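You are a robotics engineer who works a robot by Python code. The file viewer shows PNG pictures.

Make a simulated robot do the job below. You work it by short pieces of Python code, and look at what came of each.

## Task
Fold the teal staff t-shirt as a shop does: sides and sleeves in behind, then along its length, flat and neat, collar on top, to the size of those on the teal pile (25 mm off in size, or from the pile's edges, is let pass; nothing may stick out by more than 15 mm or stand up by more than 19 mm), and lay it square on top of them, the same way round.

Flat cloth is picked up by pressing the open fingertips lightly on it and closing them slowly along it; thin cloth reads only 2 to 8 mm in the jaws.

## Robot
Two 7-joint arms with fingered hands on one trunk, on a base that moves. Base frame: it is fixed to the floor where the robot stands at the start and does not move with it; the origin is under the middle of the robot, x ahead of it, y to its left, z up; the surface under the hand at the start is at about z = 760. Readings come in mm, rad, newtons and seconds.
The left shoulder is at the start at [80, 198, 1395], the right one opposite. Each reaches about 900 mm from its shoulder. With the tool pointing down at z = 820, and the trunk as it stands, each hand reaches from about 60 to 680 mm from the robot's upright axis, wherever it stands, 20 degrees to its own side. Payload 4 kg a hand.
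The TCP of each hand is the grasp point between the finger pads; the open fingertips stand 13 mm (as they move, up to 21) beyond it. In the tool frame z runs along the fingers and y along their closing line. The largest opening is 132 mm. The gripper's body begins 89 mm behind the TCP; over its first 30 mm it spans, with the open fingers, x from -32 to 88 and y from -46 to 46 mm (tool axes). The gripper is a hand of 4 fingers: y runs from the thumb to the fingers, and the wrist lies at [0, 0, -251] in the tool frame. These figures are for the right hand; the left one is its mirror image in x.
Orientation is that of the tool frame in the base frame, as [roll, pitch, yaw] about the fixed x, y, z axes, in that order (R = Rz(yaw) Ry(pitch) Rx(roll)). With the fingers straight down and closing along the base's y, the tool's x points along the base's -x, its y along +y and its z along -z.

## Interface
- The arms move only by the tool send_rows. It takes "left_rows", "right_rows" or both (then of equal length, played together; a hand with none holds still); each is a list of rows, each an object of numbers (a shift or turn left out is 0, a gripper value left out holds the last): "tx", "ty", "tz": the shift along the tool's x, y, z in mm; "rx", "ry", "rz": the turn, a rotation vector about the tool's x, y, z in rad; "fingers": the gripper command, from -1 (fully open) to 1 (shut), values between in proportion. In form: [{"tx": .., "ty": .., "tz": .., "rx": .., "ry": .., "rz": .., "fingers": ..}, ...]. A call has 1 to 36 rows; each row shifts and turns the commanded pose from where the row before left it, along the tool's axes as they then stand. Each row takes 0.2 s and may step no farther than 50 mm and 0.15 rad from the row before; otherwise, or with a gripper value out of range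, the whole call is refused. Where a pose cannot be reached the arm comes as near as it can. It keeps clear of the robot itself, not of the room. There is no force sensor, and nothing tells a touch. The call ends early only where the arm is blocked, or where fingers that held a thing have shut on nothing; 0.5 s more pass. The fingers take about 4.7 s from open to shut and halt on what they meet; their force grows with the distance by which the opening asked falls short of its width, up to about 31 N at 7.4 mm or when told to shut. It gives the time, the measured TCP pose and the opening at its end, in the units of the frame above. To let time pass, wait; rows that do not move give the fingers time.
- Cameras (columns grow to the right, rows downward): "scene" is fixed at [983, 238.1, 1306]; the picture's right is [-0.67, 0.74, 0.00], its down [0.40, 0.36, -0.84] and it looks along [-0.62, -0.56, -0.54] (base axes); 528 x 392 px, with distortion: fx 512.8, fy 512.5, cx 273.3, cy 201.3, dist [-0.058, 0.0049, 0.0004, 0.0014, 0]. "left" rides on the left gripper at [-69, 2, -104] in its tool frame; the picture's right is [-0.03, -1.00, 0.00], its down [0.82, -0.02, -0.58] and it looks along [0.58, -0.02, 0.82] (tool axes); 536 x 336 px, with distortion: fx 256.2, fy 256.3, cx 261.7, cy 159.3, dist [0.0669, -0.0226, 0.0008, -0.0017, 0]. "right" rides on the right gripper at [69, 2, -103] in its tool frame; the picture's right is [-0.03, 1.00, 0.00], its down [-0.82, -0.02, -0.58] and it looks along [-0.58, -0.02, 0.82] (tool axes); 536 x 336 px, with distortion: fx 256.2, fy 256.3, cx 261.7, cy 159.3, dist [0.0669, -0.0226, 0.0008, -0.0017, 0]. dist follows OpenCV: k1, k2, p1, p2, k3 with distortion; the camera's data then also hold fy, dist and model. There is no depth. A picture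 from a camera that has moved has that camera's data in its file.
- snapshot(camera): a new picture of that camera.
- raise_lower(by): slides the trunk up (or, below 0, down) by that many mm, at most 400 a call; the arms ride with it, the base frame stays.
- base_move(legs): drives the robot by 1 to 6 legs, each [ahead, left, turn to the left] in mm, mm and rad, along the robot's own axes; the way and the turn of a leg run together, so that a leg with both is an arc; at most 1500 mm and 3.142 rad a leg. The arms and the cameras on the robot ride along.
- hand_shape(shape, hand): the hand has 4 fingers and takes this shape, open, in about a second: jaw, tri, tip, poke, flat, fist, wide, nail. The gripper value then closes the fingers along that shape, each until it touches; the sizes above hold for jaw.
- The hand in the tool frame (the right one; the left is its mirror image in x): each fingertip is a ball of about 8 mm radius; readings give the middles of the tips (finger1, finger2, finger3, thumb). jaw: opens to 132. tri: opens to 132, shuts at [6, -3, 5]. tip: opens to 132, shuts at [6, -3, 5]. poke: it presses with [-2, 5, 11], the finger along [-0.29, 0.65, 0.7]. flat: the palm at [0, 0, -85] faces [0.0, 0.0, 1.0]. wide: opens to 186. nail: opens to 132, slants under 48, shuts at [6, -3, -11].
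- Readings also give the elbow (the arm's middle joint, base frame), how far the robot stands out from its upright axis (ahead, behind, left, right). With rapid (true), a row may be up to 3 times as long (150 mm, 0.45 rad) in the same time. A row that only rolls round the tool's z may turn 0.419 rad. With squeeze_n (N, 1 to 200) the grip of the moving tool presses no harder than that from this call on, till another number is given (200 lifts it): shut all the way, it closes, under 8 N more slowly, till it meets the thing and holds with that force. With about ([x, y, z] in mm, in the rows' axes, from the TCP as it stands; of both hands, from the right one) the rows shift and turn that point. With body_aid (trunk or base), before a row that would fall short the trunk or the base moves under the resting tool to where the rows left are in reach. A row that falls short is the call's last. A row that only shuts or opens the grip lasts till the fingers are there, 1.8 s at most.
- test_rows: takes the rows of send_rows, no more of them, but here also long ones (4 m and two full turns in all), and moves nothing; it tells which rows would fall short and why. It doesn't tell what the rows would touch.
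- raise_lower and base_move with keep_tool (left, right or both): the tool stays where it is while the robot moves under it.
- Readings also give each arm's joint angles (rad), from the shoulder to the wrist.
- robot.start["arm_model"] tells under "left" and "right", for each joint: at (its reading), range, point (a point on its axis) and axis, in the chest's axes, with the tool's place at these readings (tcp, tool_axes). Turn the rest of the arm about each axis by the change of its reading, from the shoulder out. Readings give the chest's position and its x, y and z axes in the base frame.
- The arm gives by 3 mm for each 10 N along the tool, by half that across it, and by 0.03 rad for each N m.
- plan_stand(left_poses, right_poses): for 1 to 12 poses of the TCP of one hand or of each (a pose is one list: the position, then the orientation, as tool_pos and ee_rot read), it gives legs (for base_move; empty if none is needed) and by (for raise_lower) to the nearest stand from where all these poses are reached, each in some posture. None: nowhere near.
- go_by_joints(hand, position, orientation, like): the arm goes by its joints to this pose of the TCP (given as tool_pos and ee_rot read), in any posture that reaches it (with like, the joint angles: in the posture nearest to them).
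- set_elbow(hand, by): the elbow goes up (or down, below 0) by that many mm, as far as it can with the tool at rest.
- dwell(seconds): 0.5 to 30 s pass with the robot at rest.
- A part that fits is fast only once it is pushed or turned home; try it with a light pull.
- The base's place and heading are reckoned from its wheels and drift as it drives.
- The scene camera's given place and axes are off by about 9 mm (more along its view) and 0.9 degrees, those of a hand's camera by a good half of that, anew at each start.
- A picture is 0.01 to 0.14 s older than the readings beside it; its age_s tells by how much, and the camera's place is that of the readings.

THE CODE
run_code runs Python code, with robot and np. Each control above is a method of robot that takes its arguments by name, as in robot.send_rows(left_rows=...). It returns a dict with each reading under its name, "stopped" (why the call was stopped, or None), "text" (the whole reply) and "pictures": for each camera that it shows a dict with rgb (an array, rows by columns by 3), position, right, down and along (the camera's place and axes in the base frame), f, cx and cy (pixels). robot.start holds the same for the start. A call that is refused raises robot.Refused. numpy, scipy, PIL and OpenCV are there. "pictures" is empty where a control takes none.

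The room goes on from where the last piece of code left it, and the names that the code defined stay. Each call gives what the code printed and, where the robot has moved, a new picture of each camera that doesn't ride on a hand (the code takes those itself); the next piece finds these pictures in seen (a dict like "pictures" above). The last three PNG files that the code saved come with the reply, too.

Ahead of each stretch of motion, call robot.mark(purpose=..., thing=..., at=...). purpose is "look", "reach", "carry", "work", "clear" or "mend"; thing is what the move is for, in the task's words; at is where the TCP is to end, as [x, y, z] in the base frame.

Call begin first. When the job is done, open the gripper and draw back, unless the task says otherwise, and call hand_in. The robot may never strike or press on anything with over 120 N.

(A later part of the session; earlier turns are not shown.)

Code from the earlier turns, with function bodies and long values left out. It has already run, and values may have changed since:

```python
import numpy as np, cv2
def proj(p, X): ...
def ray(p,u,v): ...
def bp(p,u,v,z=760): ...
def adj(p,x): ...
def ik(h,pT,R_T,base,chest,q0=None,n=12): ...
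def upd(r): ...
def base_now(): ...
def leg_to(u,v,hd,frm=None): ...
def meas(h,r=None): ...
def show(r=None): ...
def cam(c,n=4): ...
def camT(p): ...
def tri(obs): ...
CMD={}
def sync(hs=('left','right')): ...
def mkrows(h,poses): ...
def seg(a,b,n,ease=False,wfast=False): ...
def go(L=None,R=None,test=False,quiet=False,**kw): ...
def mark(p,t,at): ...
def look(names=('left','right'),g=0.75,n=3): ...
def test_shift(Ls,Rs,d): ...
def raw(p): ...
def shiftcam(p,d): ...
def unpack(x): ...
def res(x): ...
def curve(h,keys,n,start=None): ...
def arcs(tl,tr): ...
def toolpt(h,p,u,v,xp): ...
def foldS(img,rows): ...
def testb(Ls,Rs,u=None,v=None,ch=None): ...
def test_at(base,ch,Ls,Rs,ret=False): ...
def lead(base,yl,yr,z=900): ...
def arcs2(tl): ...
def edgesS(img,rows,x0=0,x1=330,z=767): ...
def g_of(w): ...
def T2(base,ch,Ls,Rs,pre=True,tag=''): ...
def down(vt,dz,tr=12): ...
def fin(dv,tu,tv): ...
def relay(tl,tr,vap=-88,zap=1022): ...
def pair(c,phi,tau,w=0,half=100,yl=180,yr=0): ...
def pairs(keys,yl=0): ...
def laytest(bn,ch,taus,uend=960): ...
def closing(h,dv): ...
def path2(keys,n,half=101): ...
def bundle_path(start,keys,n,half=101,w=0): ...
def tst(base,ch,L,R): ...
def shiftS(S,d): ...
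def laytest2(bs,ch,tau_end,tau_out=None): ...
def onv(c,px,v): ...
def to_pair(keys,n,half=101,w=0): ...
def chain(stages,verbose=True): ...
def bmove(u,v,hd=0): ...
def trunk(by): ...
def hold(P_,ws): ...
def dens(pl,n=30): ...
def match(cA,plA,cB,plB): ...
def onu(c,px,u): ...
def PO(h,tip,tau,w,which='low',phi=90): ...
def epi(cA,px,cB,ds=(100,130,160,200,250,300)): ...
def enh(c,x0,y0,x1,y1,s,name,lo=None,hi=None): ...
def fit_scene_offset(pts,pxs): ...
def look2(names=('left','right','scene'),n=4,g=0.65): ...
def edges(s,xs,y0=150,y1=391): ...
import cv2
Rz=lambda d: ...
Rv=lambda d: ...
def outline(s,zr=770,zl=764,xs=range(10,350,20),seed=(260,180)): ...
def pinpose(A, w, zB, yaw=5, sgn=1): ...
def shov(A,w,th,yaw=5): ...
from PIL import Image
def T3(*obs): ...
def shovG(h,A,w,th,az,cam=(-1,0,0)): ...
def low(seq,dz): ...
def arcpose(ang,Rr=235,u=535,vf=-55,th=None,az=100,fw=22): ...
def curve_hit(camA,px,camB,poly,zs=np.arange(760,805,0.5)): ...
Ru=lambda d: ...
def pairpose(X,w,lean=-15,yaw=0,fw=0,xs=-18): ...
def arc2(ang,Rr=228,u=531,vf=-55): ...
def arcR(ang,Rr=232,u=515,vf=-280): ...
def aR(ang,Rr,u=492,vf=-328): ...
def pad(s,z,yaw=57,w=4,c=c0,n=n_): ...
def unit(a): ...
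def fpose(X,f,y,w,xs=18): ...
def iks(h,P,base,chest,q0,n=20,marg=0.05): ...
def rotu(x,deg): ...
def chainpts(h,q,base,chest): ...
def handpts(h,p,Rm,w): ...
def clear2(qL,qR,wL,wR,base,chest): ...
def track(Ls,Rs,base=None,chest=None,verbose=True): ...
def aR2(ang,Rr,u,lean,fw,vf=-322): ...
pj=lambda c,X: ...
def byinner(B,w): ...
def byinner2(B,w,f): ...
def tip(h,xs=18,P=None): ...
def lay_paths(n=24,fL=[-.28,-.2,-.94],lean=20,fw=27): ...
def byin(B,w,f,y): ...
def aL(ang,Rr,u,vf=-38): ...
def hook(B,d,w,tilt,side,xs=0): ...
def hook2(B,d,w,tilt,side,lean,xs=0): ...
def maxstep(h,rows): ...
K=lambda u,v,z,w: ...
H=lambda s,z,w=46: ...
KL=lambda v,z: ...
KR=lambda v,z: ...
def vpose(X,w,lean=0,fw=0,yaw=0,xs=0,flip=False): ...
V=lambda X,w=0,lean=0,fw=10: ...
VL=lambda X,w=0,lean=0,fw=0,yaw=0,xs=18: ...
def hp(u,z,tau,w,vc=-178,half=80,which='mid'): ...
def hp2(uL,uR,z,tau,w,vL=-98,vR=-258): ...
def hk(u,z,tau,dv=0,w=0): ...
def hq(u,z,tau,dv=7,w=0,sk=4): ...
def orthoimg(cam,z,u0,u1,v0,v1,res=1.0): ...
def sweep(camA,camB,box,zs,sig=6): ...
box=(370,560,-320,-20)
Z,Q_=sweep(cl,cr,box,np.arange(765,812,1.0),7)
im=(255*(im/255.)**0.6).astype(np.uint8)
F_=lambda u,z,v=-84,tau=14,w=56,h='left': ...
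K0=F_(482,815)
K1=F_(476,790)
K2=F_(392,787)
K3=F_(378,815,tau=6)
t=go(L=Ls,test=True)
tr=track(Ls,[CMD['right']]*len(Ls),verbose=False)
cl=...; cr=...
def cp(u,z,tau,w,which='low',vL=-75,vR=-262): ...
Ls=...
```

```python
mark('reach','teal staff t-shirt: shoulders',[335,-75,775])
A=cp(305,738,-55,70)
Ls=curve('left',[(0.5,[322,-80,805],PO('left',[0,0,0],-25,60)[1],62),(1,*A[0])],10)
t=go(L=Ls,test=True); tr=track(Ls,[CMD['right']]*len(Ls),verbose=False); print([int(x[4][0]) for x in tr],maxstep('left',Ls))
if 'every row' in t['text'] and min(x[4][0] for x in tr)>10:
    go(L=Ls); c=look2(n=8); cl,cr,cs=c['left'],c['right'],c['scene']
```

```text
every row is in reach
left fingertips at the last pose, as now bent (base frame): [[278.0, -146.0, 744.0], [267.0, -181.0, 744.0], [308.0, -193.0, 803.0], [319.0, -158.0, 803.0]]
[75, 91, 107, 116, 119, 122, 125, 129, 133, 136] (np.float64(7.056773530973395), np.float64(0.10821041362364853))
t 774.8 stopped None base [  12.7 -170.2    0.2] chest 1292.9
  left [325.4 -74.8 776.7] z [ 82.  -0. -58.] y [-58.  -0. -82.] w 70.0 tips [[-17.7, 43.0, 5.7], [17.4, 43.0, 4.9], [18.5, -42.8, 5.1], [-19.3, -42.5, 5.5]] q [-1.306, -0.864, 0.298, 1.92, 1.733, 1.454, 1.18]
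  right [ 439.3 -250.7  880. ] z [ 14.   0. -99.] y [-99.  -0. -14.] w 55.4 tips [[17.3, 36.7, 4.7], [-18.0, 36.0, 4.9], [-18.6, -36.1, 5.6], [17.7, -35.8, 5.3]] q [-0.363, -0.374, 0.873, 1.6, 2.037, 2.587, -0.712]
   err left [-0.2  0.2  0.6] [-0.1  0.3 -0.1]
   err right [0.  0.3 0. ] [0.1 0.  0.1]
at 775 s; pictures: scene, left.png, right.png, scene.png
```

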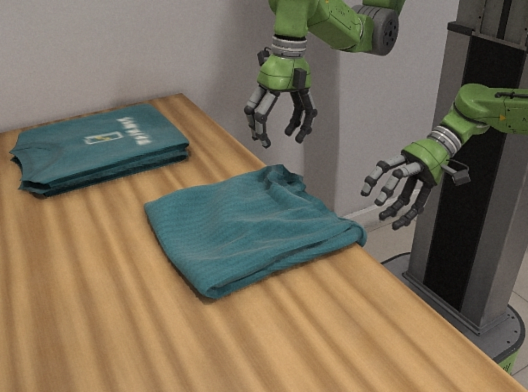

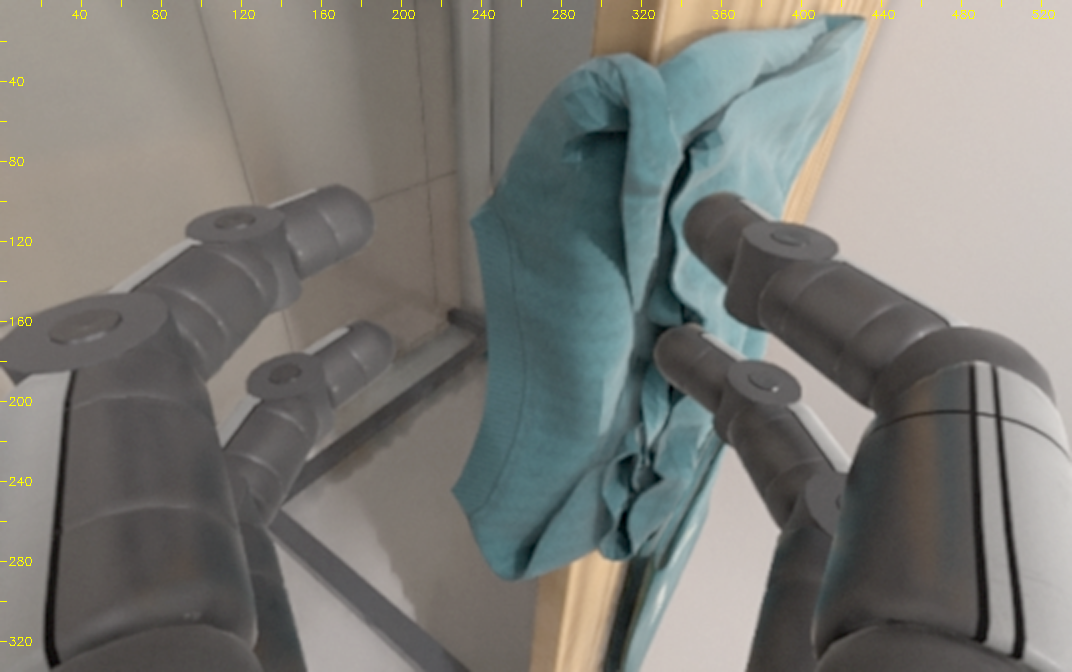

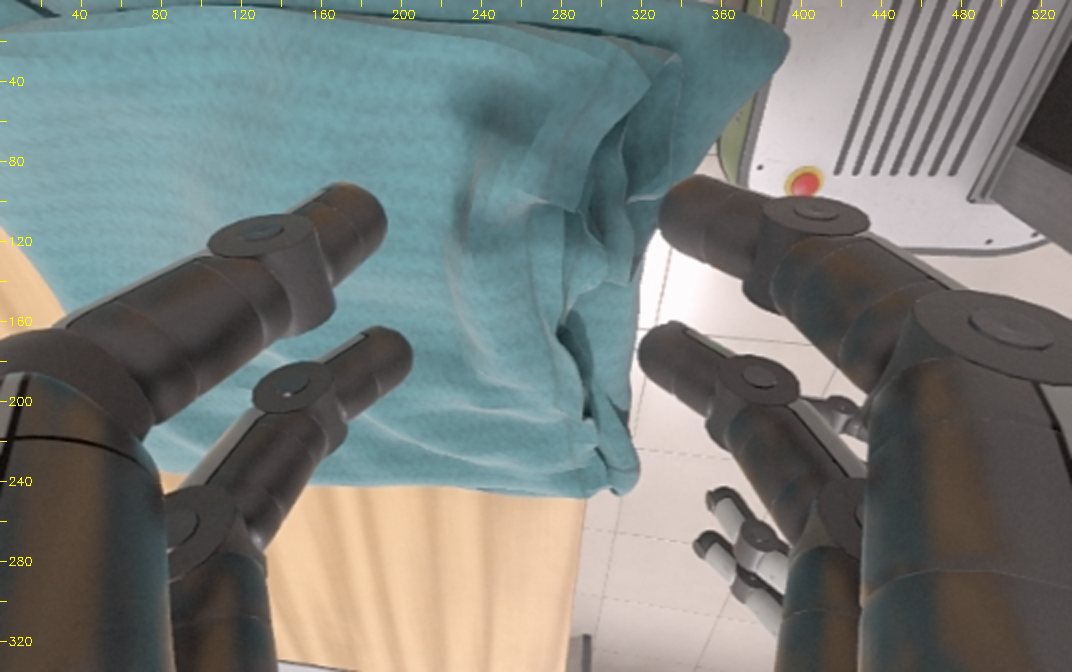

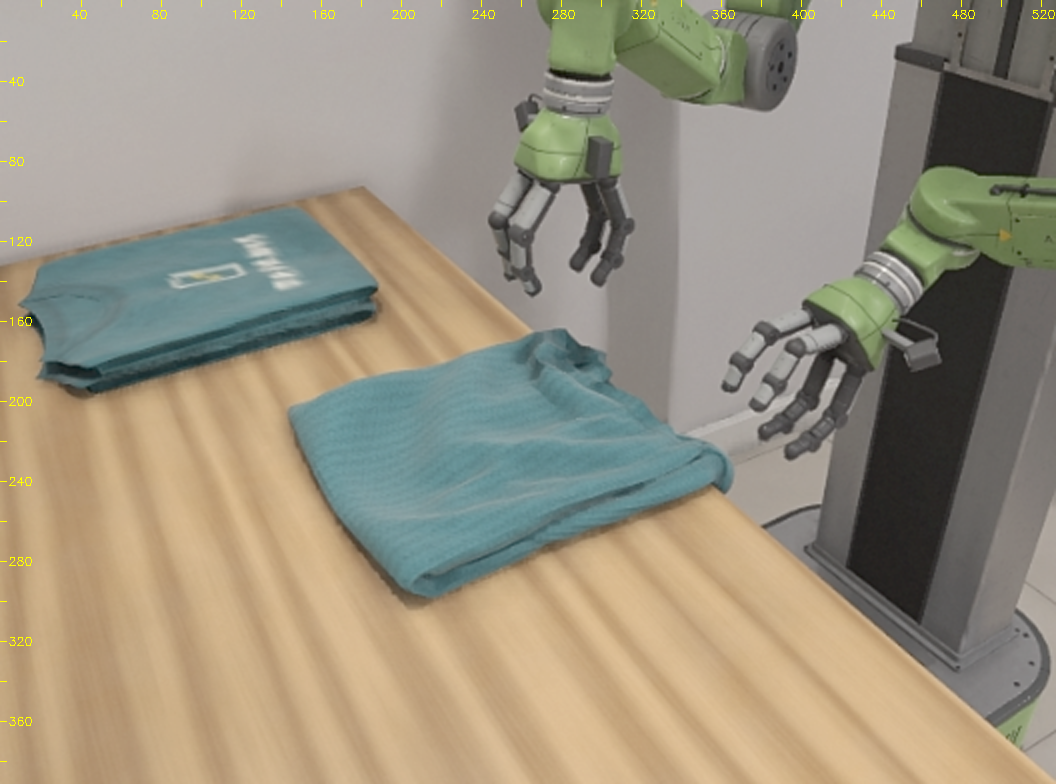

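```python
def onu_(cam,x,y,u): d=ray(cam,x,y); return cam['position']+d*(u-cam['position'][0])/d[0]
def onv_(cam,x,y,v): d=ray(cam,x,y); return cam['position']+d*(v-cam['position'][1])/d[1]
# rotate so that up is up
d=dict(cl); im=cl['rgb'][0:300,210:380].astype(float); lo,hi=np.percentile(im,1),np.percentile(im[...,1],97)
im=np.clip((im-lo)/(hi-lo),0,1)*255; im=np.clip(im+0.8*(im-cv2.GaussianBlur(im,(0,0),3)),0,255).astype(np.uint8)
im=cv2.resize(np.ascontiguousarray(np.rot90(im)),None,fx=4,fy=4,interpolation=cv2.INTER_CUBIC); Image.fromarray(im).save('a.png')
enh(cl,220,10,370,170,6,'b.png')
for nm,p in [('neckL',(234,110)),('neckR',(225,244)),('backneck',(243,170)),('R fold end',(252,288)),('L end',(305,27)),('L end2',(280,42)),('rim',(330,40)),('rim low',(311,68)),('dimple',(285,72))]:
    print(nm,[onu_(cl,*p,u).round().tolist() for u in (360,375,390,405)])
print('table edge top/bottom',onu_(cl,327,10,413),onu_(cl,297,10,413),bp(cl,327,10,761),bp(cl,279,330,761))
Lview1=cl
```

```text
neckL [[360.0, -80.0, 727.0], [375.0, -89.0, 714.0], [390.0, -98.0, 701.0], [405.0, -107.0, 687.0]]
neckR [[360.0, -239.0, 706.0], [375.0, -268.0, 690.0], [390.0, -297.0, 675.0], [405.0, -326.0, 659.0]]
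backneck [[360.0, -128.0, 733.0], [375.0, -143.0, 721.0], [390.0, -158.0, 708.0], [405.0, -173.0, 696.0]]
R fold end [[360.0, -286.0, 742.0], [375.0, -321.0, 731.0], [390.0, -356.0, 720.0], [405.0, -391.0, 708.0]]
L end [[360.0, -26.0, 773.0], [375.0, -29.0, 765.0], [390.0, -31.0, 758.0], [405.0, -33.0, 750.0]]
L end2 [[360.0, -34.0, 760.0], [375.0, -38.0, 751.0], [390.0, -41.0, 742.0], [405.0, -44.0, 732.0]]
rim [[360.0, -30.0, 786.0], [375.0, -33.0, 780.0], [390.0, -36.0, 774.0], [405.0, -39.0, 768.0]]
rim low [[360.0, -43.0, 779.0], [375.0, -48.0, 772.0], [390.0, -53.0, 765.0], [405.0, -57.0, 758.0]]
dimple [[360.0, -48.0, 764.0], [375.0, -53.0, 755.0], [390.0, -58.0, 747.0], [405.0, -63.0, 738.0]]
table edge top/bottom [413.  -24.3 759.8] [413.  -25.7 739.1] [410.1 -24.  761. ] [ 403.4 -447.2  761. ]
at 775 s; pictures: a.png, b.png
```

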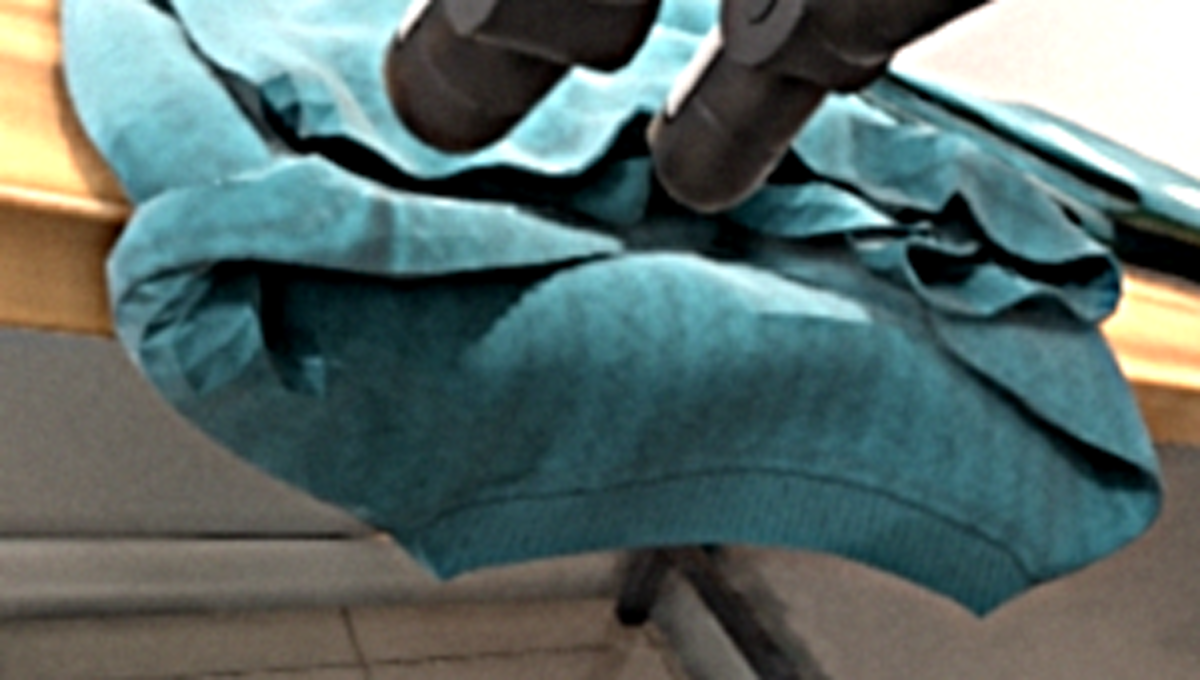

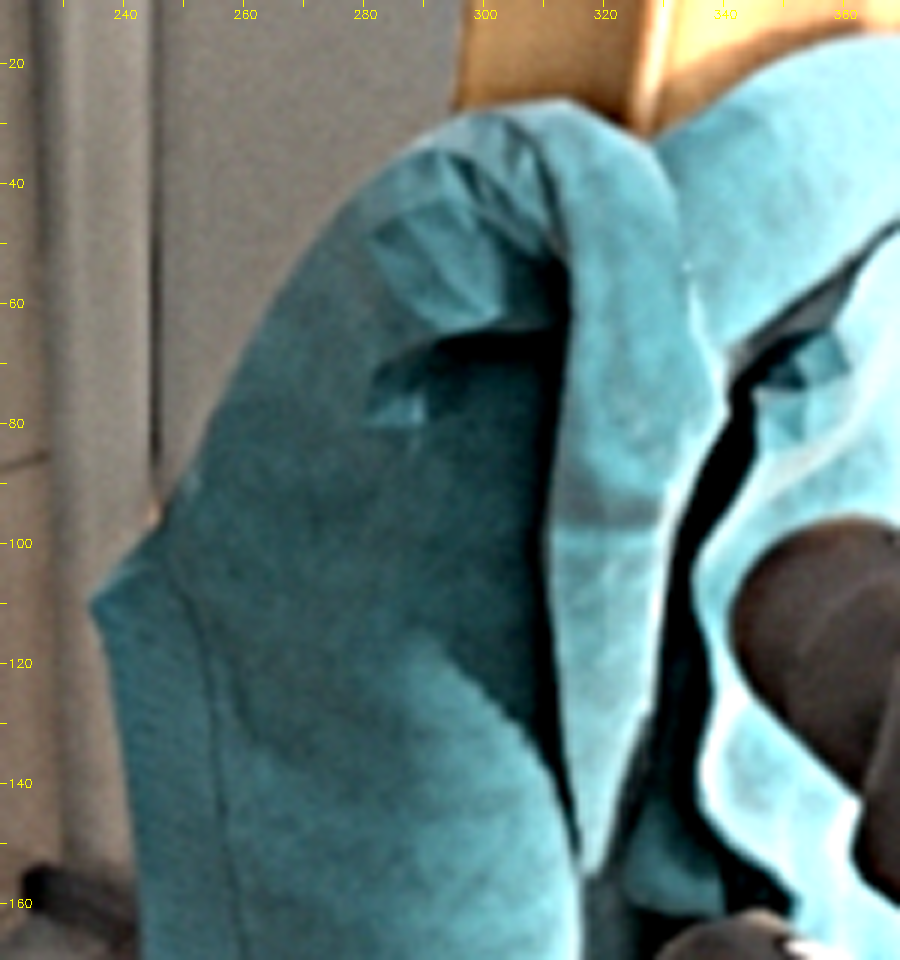

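```python
im=cl['rgb'].astype(float)[:,120:340]; im=np.clip((im-25)/(130-25),0,1)*255
Image.fromarray(cv2.resize(np.ascontiguousarray(np.rot90(im.astype(np.uint8))),None,fx=3.4,fy=3.4,interpolation=cv2.INTER_CUBIC)).save('a.png')
for p in [(245,10),(228,10)]: print(p,bp(cl,*p,z=0),bp(cl,*p,z=80),onu_(cl,*p,450))
print(cl['rgb'][10,235:302:3,1])
```

```text
(245, 10) [1289.5 -139.8    0. ] [1188.7 -127.    80. ] [450.  -33.6 666.4]
(228, 10) [1176.1 -132.5    0. ] [1086.2 -120.5   80. ] [450.  -35.2 646.2]
[82 84 88 80 65 70 74 74 75 75 75 76 75 76 76 76 76 76 76 75 76 72 83]
at 775 s; pictures: a.png
```

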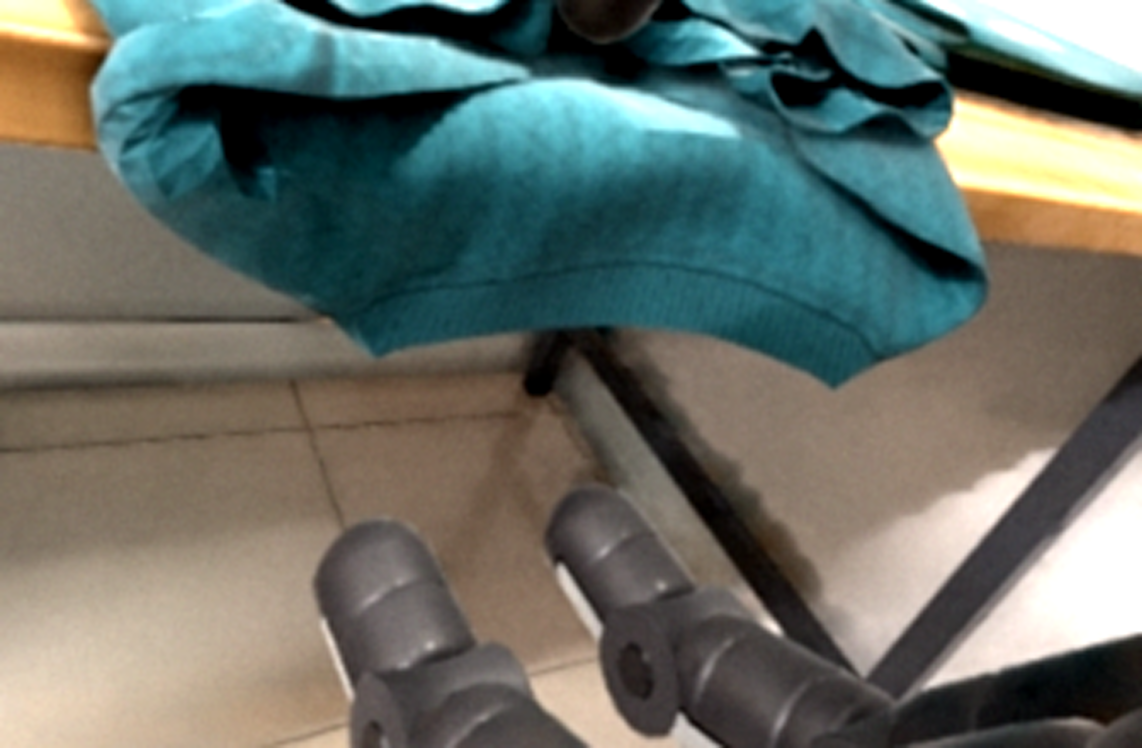

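```python
mark('work','teal staff t-shirt: smooth the hem',[355,-225,800])
FR=lambda u,z,v=-224,tau=16,w=60: PO('right',[u,v,z],tau,w,'up')
K0=FR(516,822); K1=FR(508,791); K1b=FR(450,790); K2=FR(392,788); K3=FR(372,812,tau=4,v=-232)
Rs=seg(CMD['right'],K0,5,ease=True)+seg(K0,K1,2)+seg(K1,K1b,7)+seg(K1b,K2,8)+seg(K2,K3,2)
A=cp(300,738,-55,70)
Rs+=curve('right',[(0.5,[315,-250,803],PO('left',[0,0,0],-26,60)[1],62),(1,*A[1])],10,start=K3)
t=go(R=Rs,test=True); tr=track([CMD['left']]*len(Rs),Rs,verbose=False); print([int(x[4][0]) for x in tr],maxstep('right',Rs))
if 'every row' in t['text'] and min(x[4][0] for x in tr)>10:
    go(R=Rs); c=look2(n=8); cl,cr,cs=c['left'],c['right'],c['scene']
```

```text
every row is in reach
right fingertips at the last pose, as now bent (base frame): [[207.0, -358.0, 744.0], [218.0, -324.0, 744.0], [258.0, -336.0, 802.0], [247.0, -370.0, 803.0]]
[134, 131, 128, 126, 126, 120, 117, 112, 108, 104, 101, 98, 95, 93, 92, 91, 91, 91, 91, 92, 92, 92, 94, 92, 90, 89, 90, 92, 92, 87, 81, 78, 76, 77] (np.float64(16.21676779182177), np.float64(0.10471975511965986))
t 781.9 stopped None base [  12.7 -170.2    0.2] chest 1292.9
  left [325.1 -75.3 777. ] z [ 82.  -0. -58.] y [-58.  -0. -82.] w 70.0 tips [[-17.7, 43.0, 5.7], [17.4, 43.0, 4.9], [18.5, -42.8, 5.1], [-19.3, -42.5, 5.5]] q [-1.306, -0.866, 0.3, 1.92, 1.733, 1.454, 1.18]
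  right [ 321.6 -262.   777.1] z [ 82.   0. -57.] y [-57.   0. -82.] w 69.7 tips [[17.6, 43.2, 5.3], [-17.8, 41.7, 5.3], [-18.1, -42.9, 4.8], [18.0, -42.6, 4.8]] q [-1.37, -0.721, 0.072, 2.039, 1.698, 1.552, 1.155]
   err left [-0.5 -0.3  0.9] [-0.1  0.3 -0.1]
   err right [ 1. -0.  1.] [ 0.2 -0.2  0.1]
at 782 s; pictures: scene, left.png, right.png, scene.png
```

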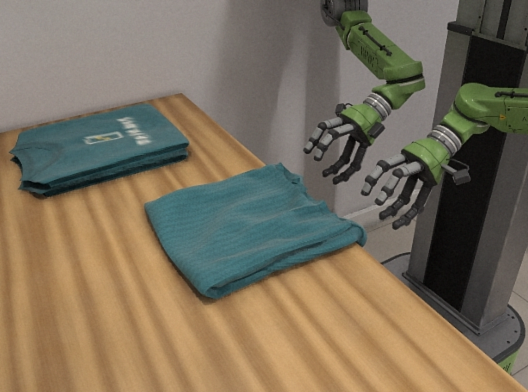

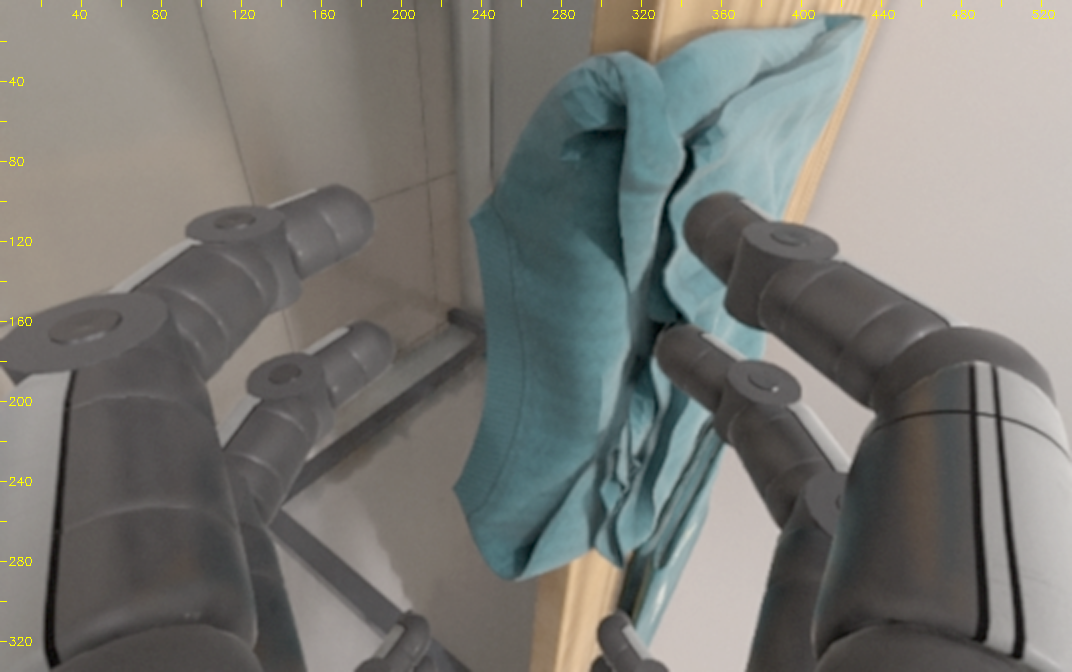

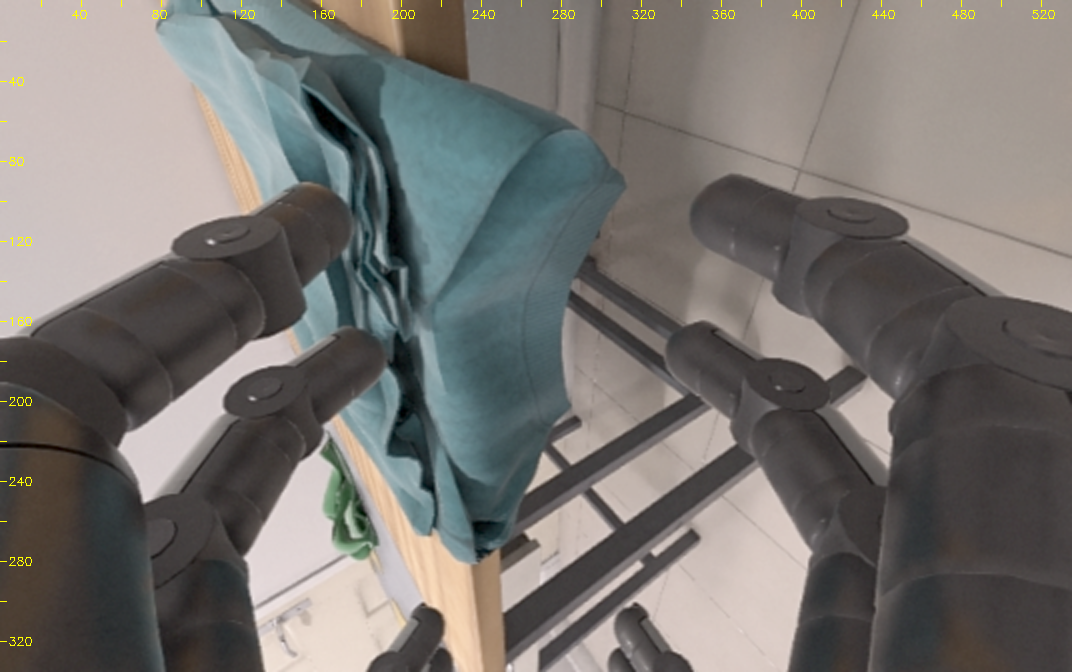

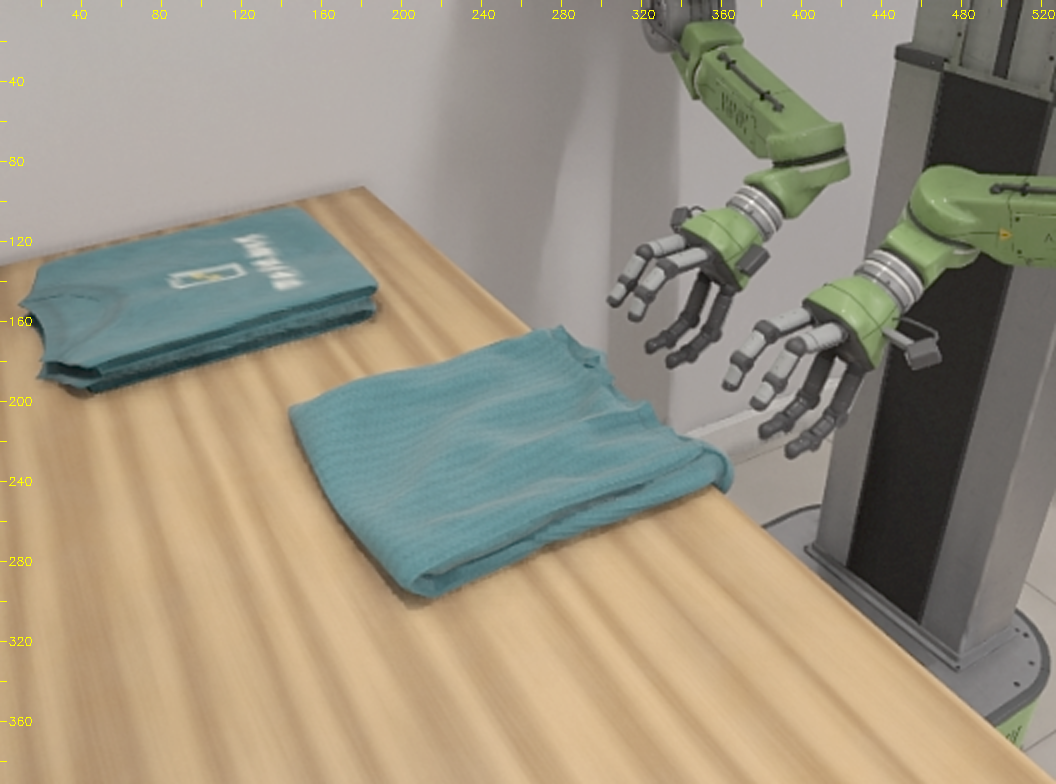

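```python
for nm,a,b_ in [('neckL',(233,110),(285,202)),('neckR',(225,244),(311,91)),('R fold end',(253,289),(285,64)),('L fold top',(306,26),(237,281)),('L hem corner',(345,68),(216,264)),('R hem corner',(310,283),(150,42))]:
    print(nm,tri([(cl,a),(cr,b_)]))
def rot_view(cam,x0,x1,y0,y1,k,name,s=4):
    im=cam['rgb'][y0:y1,x0:x1].astype(float); lo,hi=np.percentile(im,1),np.percentile(im[...,1],92)
    im=np.clip((im-lo)/(hi-lo),0,1)*255; im=np.clip(im+0.8*(im-cv2.GaussianBlur(im,(0,0),3)),0,255).astype(np.uint8)
    Image.fromarray(cv2.resize(np.ascontiguousarray(np.rot90(im,k)),None,fx=s,fy=s,interpolation=cv2.INTER_CUBIC)).save(name)
rot_view(cr,70,320,0,300,-1,'a.png',3.6); rot_view(cl,215,440,0,300,1,'b.png',3.6)
print('table edge',bp(cr,196,10,761),bp(cr,235,320,761),onu_(cr,232,10,411))
for p in [(280,166),(290,177),(305,190),(322,201),(335,215),(352,222)]: print(p,bp(cs,*p,z=785))
```

```text
neckL (array([ 404.5, -107.3,  688.7]), [1.7, 1.7])
neckR (array([ 369.1, -255.6,  698.7]), [1.4, 1.4])
R fold end (array([ 356.3, -285. ,  741.3]), [4.0, 4.0])
L fold top (array([393.9, -31.4, 762.6]), [5.5, 5.5])
L hem corner (array([414.1, -56. , 780.4]), [2.2, 2.2])
R hem corner (array([ 407.5, -294.8,  791.7]), [1.8, 1.8])
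table edge [ 412.7 -307.8  761. ] [445.9 170.9 761. ] [ 411.  -306.2  737.1]
(280, 166) [ 410.9 -303.7  785. ]
(290, 177) [ 416.4 -255.5  785. ]
(305, 190) [ 417.2 -199.8  785. ]
(322, 201) [ 411.  -152.1  785. ]
(335, 215) [ 416.8 -103.4  785. ]
(352, 222) [403.9 -71.3 785. ]
at 782 s; pictures: a.png, b.png
```

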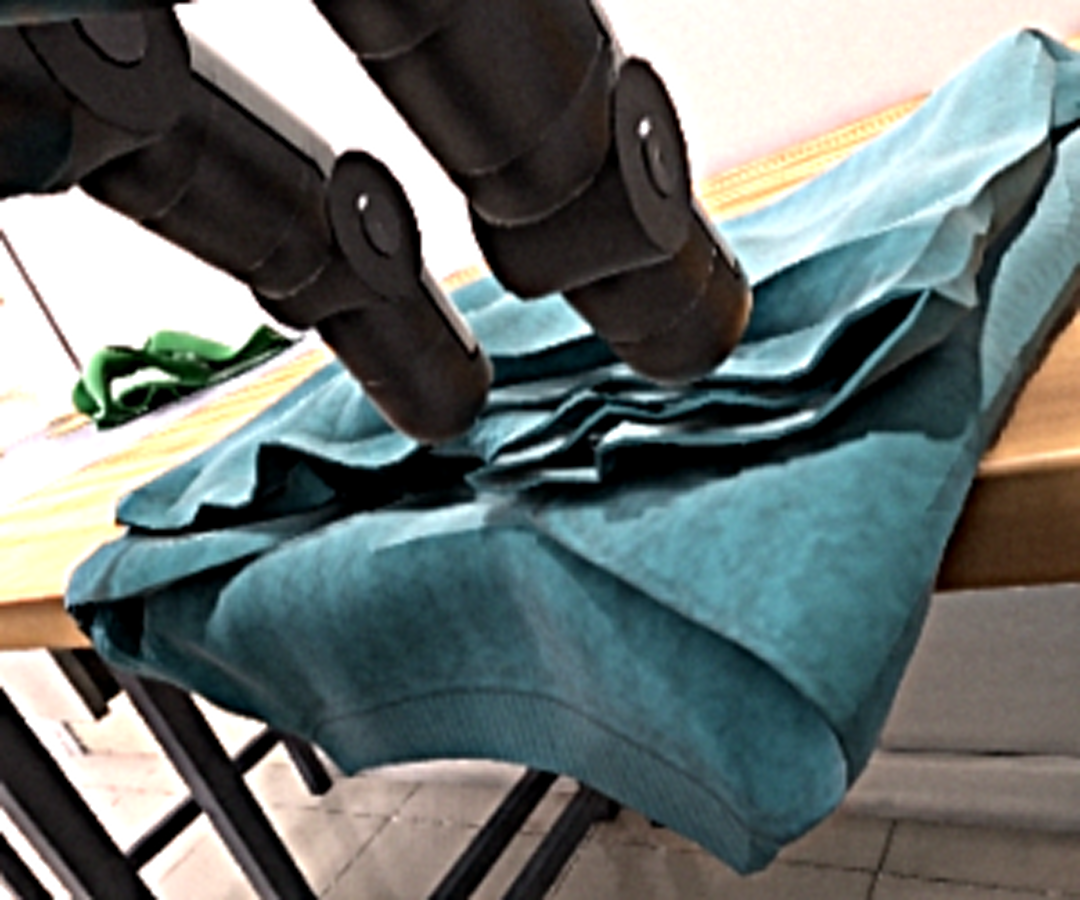

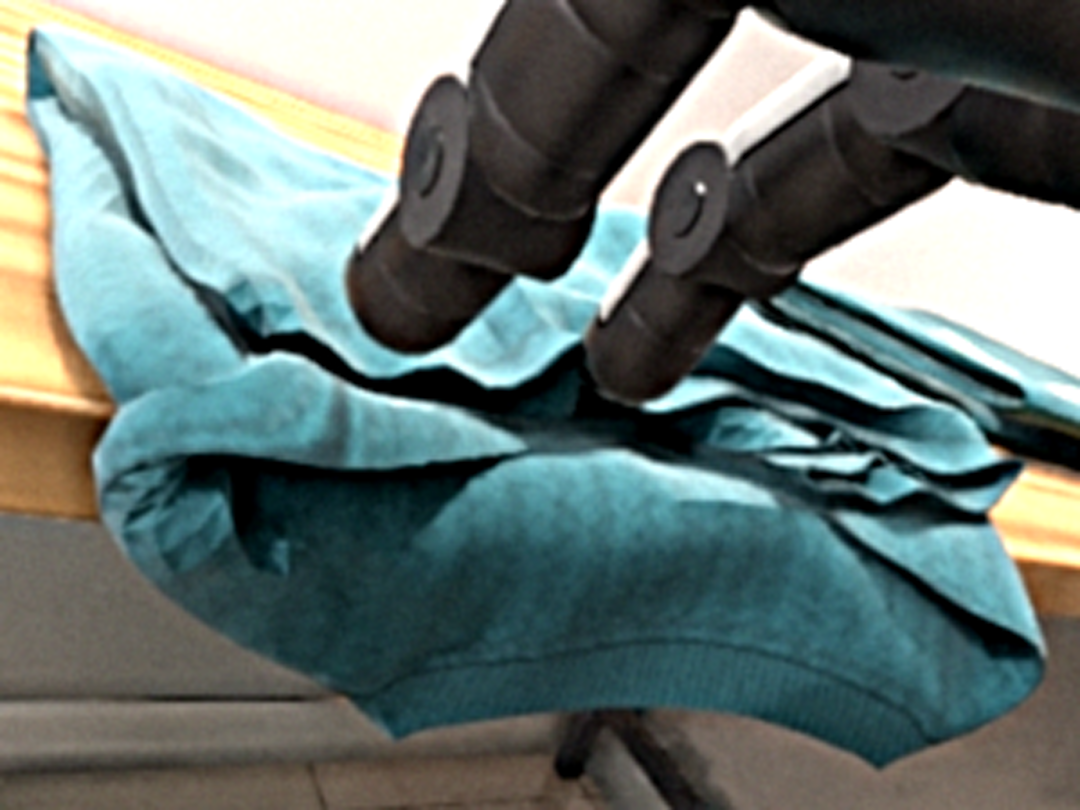

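```python
VLc,VRc=-85,-258
PL=lambda u,z,tau,w,which='low': PO('left',[u,VLc,z],tau,w,which)
PR=lambda u,z,tau,w,which='low': PO('right',[u,VRc,z],tau,w,which)
Ls=curve('left',[(0.55,*PL(335,672,-76,128)),(1,*PL(455,664,-79,132))],20)
Rs=curve('right',[(0.55,*PR(318,678,-76,128)),(1,*PR(428,668,-79,132))],20)
t=go(L=Ls,R=Rs,test=True); tr=track(Ls,Rs,verbose=False); print([(float(x[0]),float(x[1]),int(x[4][0])) for x in tr],maxstep('right',Rs))
for S_ in (Ls,Rs):
    print([((p+Rm@[0,w/2+8,5])[[0,2]].round().tolist(),(p+Rm@[0,-w/2-8,5])[[0,2]].round().tolist()) for p,Rm,w in S_[1::2]])
```

```text
every row is in reach
left fingertips at the last pose, as now bent (base frame): [[420.0, -201.0, 695.0], [410.0, -235.0, 695.0], [425.0, -240.0, 779.0], [436.0, -205.0, 779.0]]
right fingertips at the last pose, as now bent (base frame): [[333.0, -393.0, 699.0], [343.0, -359.0, 700.0], [359.0, -363.0, 783.0], [348.0, -398.0, 783.0]]
[(0.0, 0.0, 75), (0.0, 0.0, 73), (0.0, 0.0, 71), (0.0, 0.0, 70), (0.0, 0.0, 68), (0.0, 0.0, 67), (0.0, 0.0, 66), (0.0, 0.0, 65), (0.0, 0.0, 64), (0.0, 0.0, 64), (0.0, 0.0, 64), (0.0, 0.0, 64), (0.0, 0.0, 64), (0.0, 0.0, 63), (0.0, 0.0, 63), (0.0, 0.0, 63), (0.0, 0.0, 63), (0.0, 0.0, 63), (0.0, 0.0, 63), (0.0, 0.0, 63)] (np.float64(16.73937439025675), np.float64(0.033319922083528304))
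[([306.0, 724.0], [356.0, 806.0]), ([309.0, 710.0], [358.0, 805.0]), ([314.0, 698.0], [361.0, 805.0]), ([321.0, 686.0], [364.0, 807.0]), ([330.0, 676.0], [368.0, 810.0]), ([340.0, 671.0], [375.0, 811.0]), ([359.0, 668.0], [392.0, 810.0]), ([386.0, 666.0], [417.0, 809.0]), ([419.0, 665.0], [449.0, 809.0]), ([455.0, 664.0], [483.0, 809.0])]
[([300.0, 726.0], [350.0, 808.0]), ([302.0, 714.0], [351.0, 809.0]), ([305.0, 702.0], [352.0, 810.0]), ([309.0, 692.0], [352.0, 813.0]), ([315.0, 682.0], [353.0, 816.0]), ([322.0, 677.0], [356.0, 817.0]), ([338.0, 674.0], [371.0, 815.0]), ([363.0, 671.0], [394.0, 814.0]), ([394.0, 669.0], [424.0, 813.0]), ([428.0, 668.0], [456.0, 813.0])]
at 782 s; pictures: scene
```

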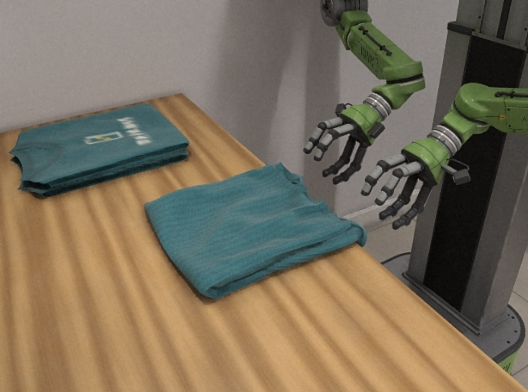

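```python
Ls=curve('left',[(0.55,*PL(335,672,-76,128)),(1,*PL(446,664,-79,132))],18)
Rs=curve('right',[(0.55,*PR(315,678,-76,128)),(1,*PR(412,670,-79,132))],18)
t=go(L=Ls,R=Rs,test=True)
if 'every row' in t['text']:
    go(L=Ls,R=Rs); c=look2(n=6); cl,cr,cs=c['left'],c['right'],c['scene']
```

```text
every row is in reach
left fingertips at the last pose, as now bent (base frame): [[412.0, -198.0, 695.0], [401.0, -233.0, 695.0], [417.0, -238.0, 779.0], [428.0, -202.0, 779.0]]
right fingertips at the last pose, as now bent (base frame): [[317.0, -388.0, 701.0], [328.0, -354.0, 702.0], [344.0, -359.0, 785.0], [333.0, -393.0, 785.0]]
t 786.0 stopped None base [  12.7 -170.2    0.2] chest 1292.9
  left [455.1 -85.4 738.2] z [ 98.   0. -19.] y [-19.  -0. -98.] w 130.6 tips [[-18.9, 74.4, 5.2], [18.4, 74.6, 5.0], [17.2, -74.6, 5.1], [-17.5, -74.2, 5.7]] q [-0.764, -0.422, 0.103, 1.37, 1.059, 0.911, 1.885]
  right [ 422.  -258.4  743.5] z [ 98.  -0. -19.] y [-19.  -0. -98.] w 131.9 tips [[17.6, 74.5, 5.0], [-18.2, 74.0, 5.2], [-18.3, -73.9, 6.6], [18.9, -73.4, 4.4]] q [-0.941, -0.407, -0.061, 1.527, 1.134, 1.093, 1.765]
   err left [-0.1 -0.4  0.6] [-0.1 -0.1  0.1]
   err right [ 0.8 -0.4 -0.1] [-0.2  0.1 -0. ]
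at 786 s; pictures: scene, left.png, right.png, scene.png
```

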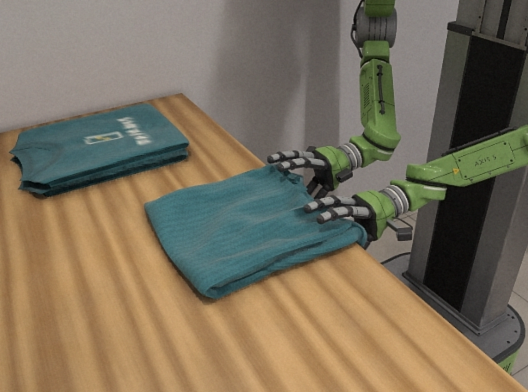

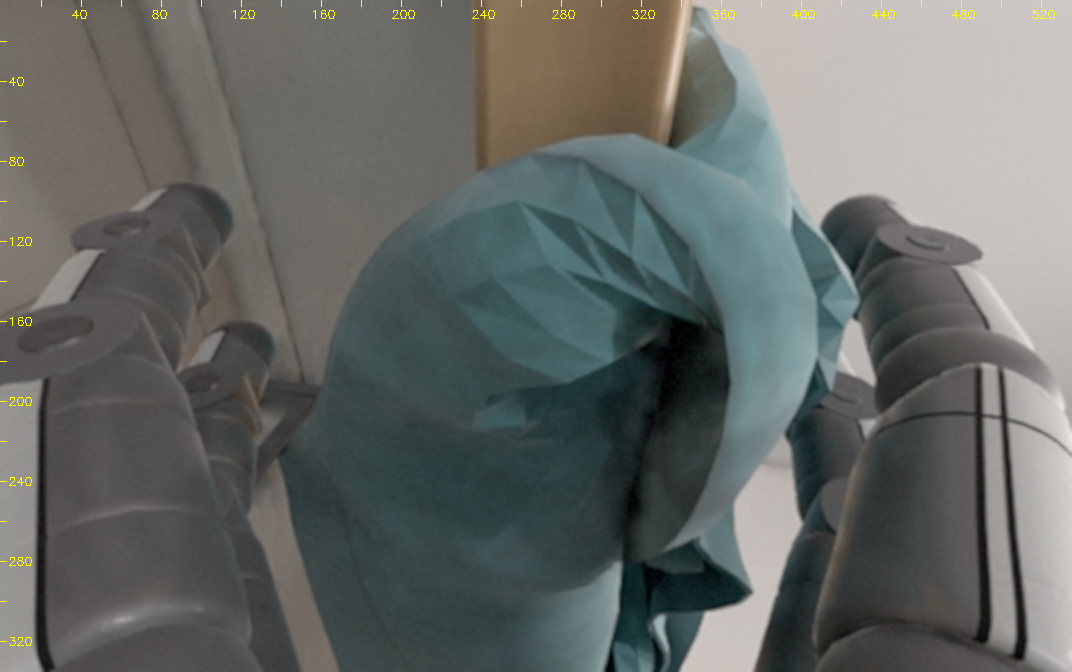

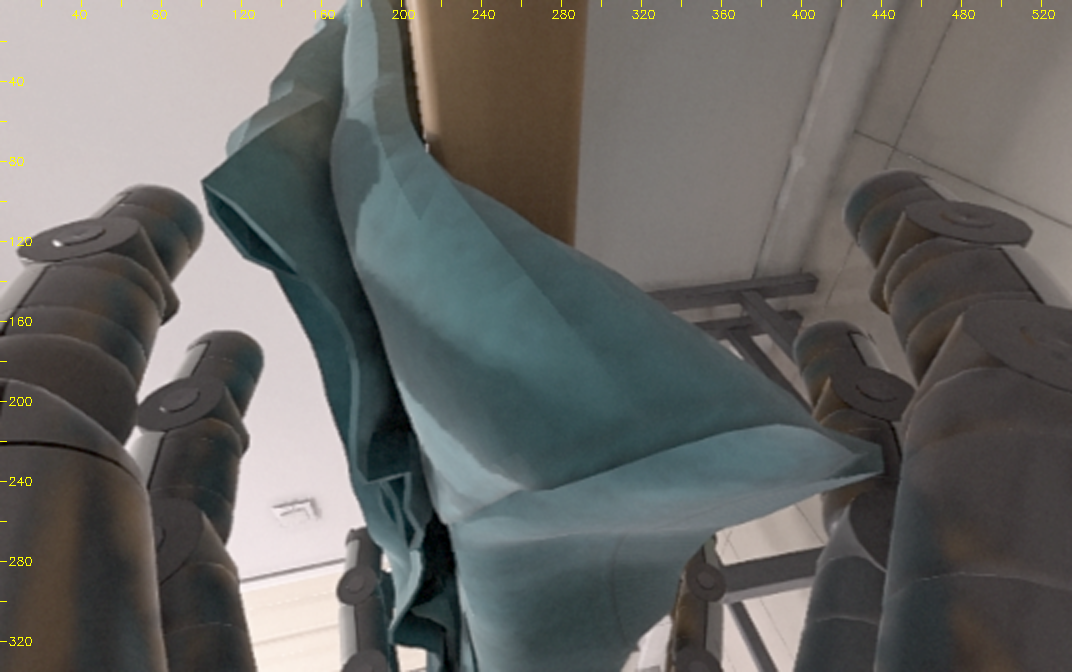

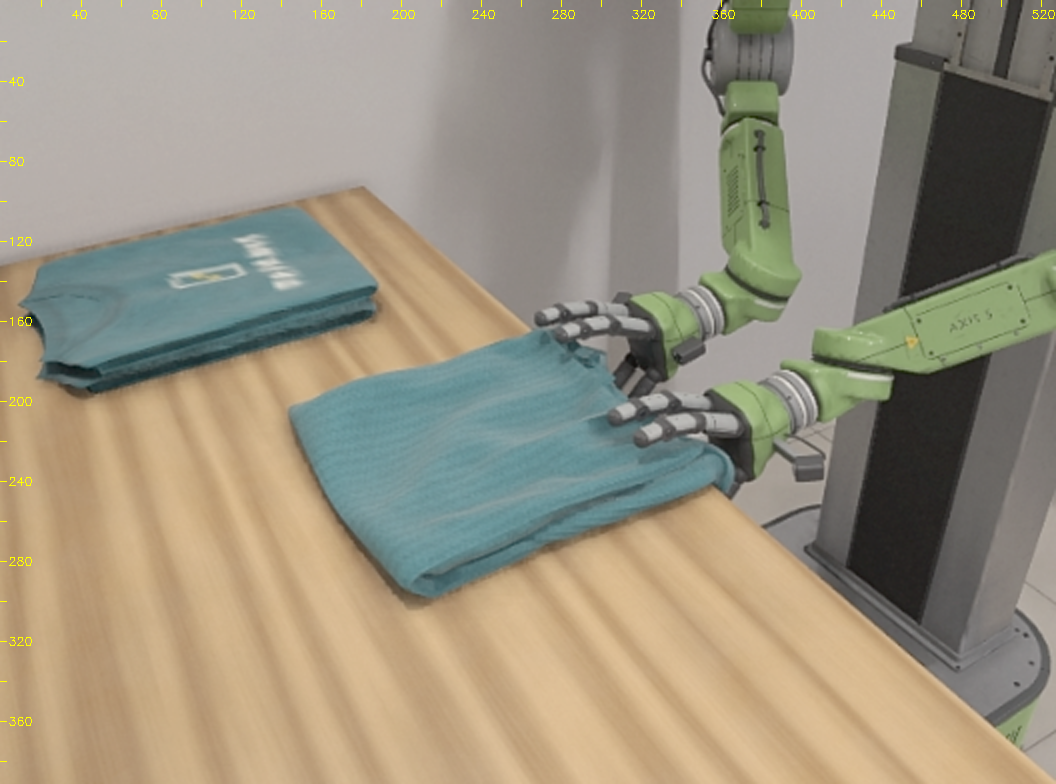

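```python
Ls=curve('left',[(0.15,*PL(441,676,-79,130)),(0.4,*PL(414,686,-77,118)),(0.62,*PL(392,705,-73,102)),(0.85,*PL(381,733,-67,84)),(1,*PL(381,749,-63,74))],18)
Rs=curve('right',[(0.15,*PR(412,672,-79,130)),(0.4,*PR(406,684,-77,118)),(0.62,*PR(390,705,-73,102)),(0.85,*PR(380,733,-67,84)),(1,*PR(380,749,-63,74))],18)
t=go(L=Ls,R=Rs,test=True)
if 'every row' in t['text']:
    go(L=Ls,R=Rs); c=look2(n=6); cl,cr,cs=c['left'],c['right'],c['scene']
```

```text
every row is in reach
left fingertips at the last pose, as now bent (base frame): [[331.0, -173.0, 723.0], [320.0, -208.0, 723.0], [385.0, -228.0, 855.0], [395.0, -193.0, 855.0]]
right fingertips at the last pose, as now bent (base frame): [[268.0, -373.0, 723.0], [279.0, -338.0, 723.0], [344.0, -359.0, 855.0], [332.0, -393.0, 855.0]]
t 790.9 stopped None base [  12.7 -170.2    0.2] chest 1292.9
  left [396.9 -84.7 791.7] z [ 89.   0. -45.] y [-45.  -0. -89.] w 73.4 tips [[-18.3, 44.8, 4.4], [17.3, 44.6, 4.9], [17.9, -45.3, 4.6], [-17.9, -44.9, 5.4]] q [-0.939, -0.775, 0.346, 1.787, 1.712, 1.066, 1.196]
  right [ 395.7 -257.9  792.3] z [ 89.   0. -45.] y [-45.   0. -89.] w 73.8 tips [[18.3, 44.5, 4.8], [-18.0, 44.8, 4.4], [-18.3, -45.2, 4.7], [17.8, -43.9, 5.2]] q [-0.958, -0.654, 0.119, 1.925, 1.723, 1.107, 1.157]
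   err left [-0.   0.3  0.3] [-0.1 -0.1  0.1]
   err right [-0.3  0.1  0.9] [ 0.2 -0.   0.1]
at 794 s; pictures: scene, left.png, right.png, scene.png
```

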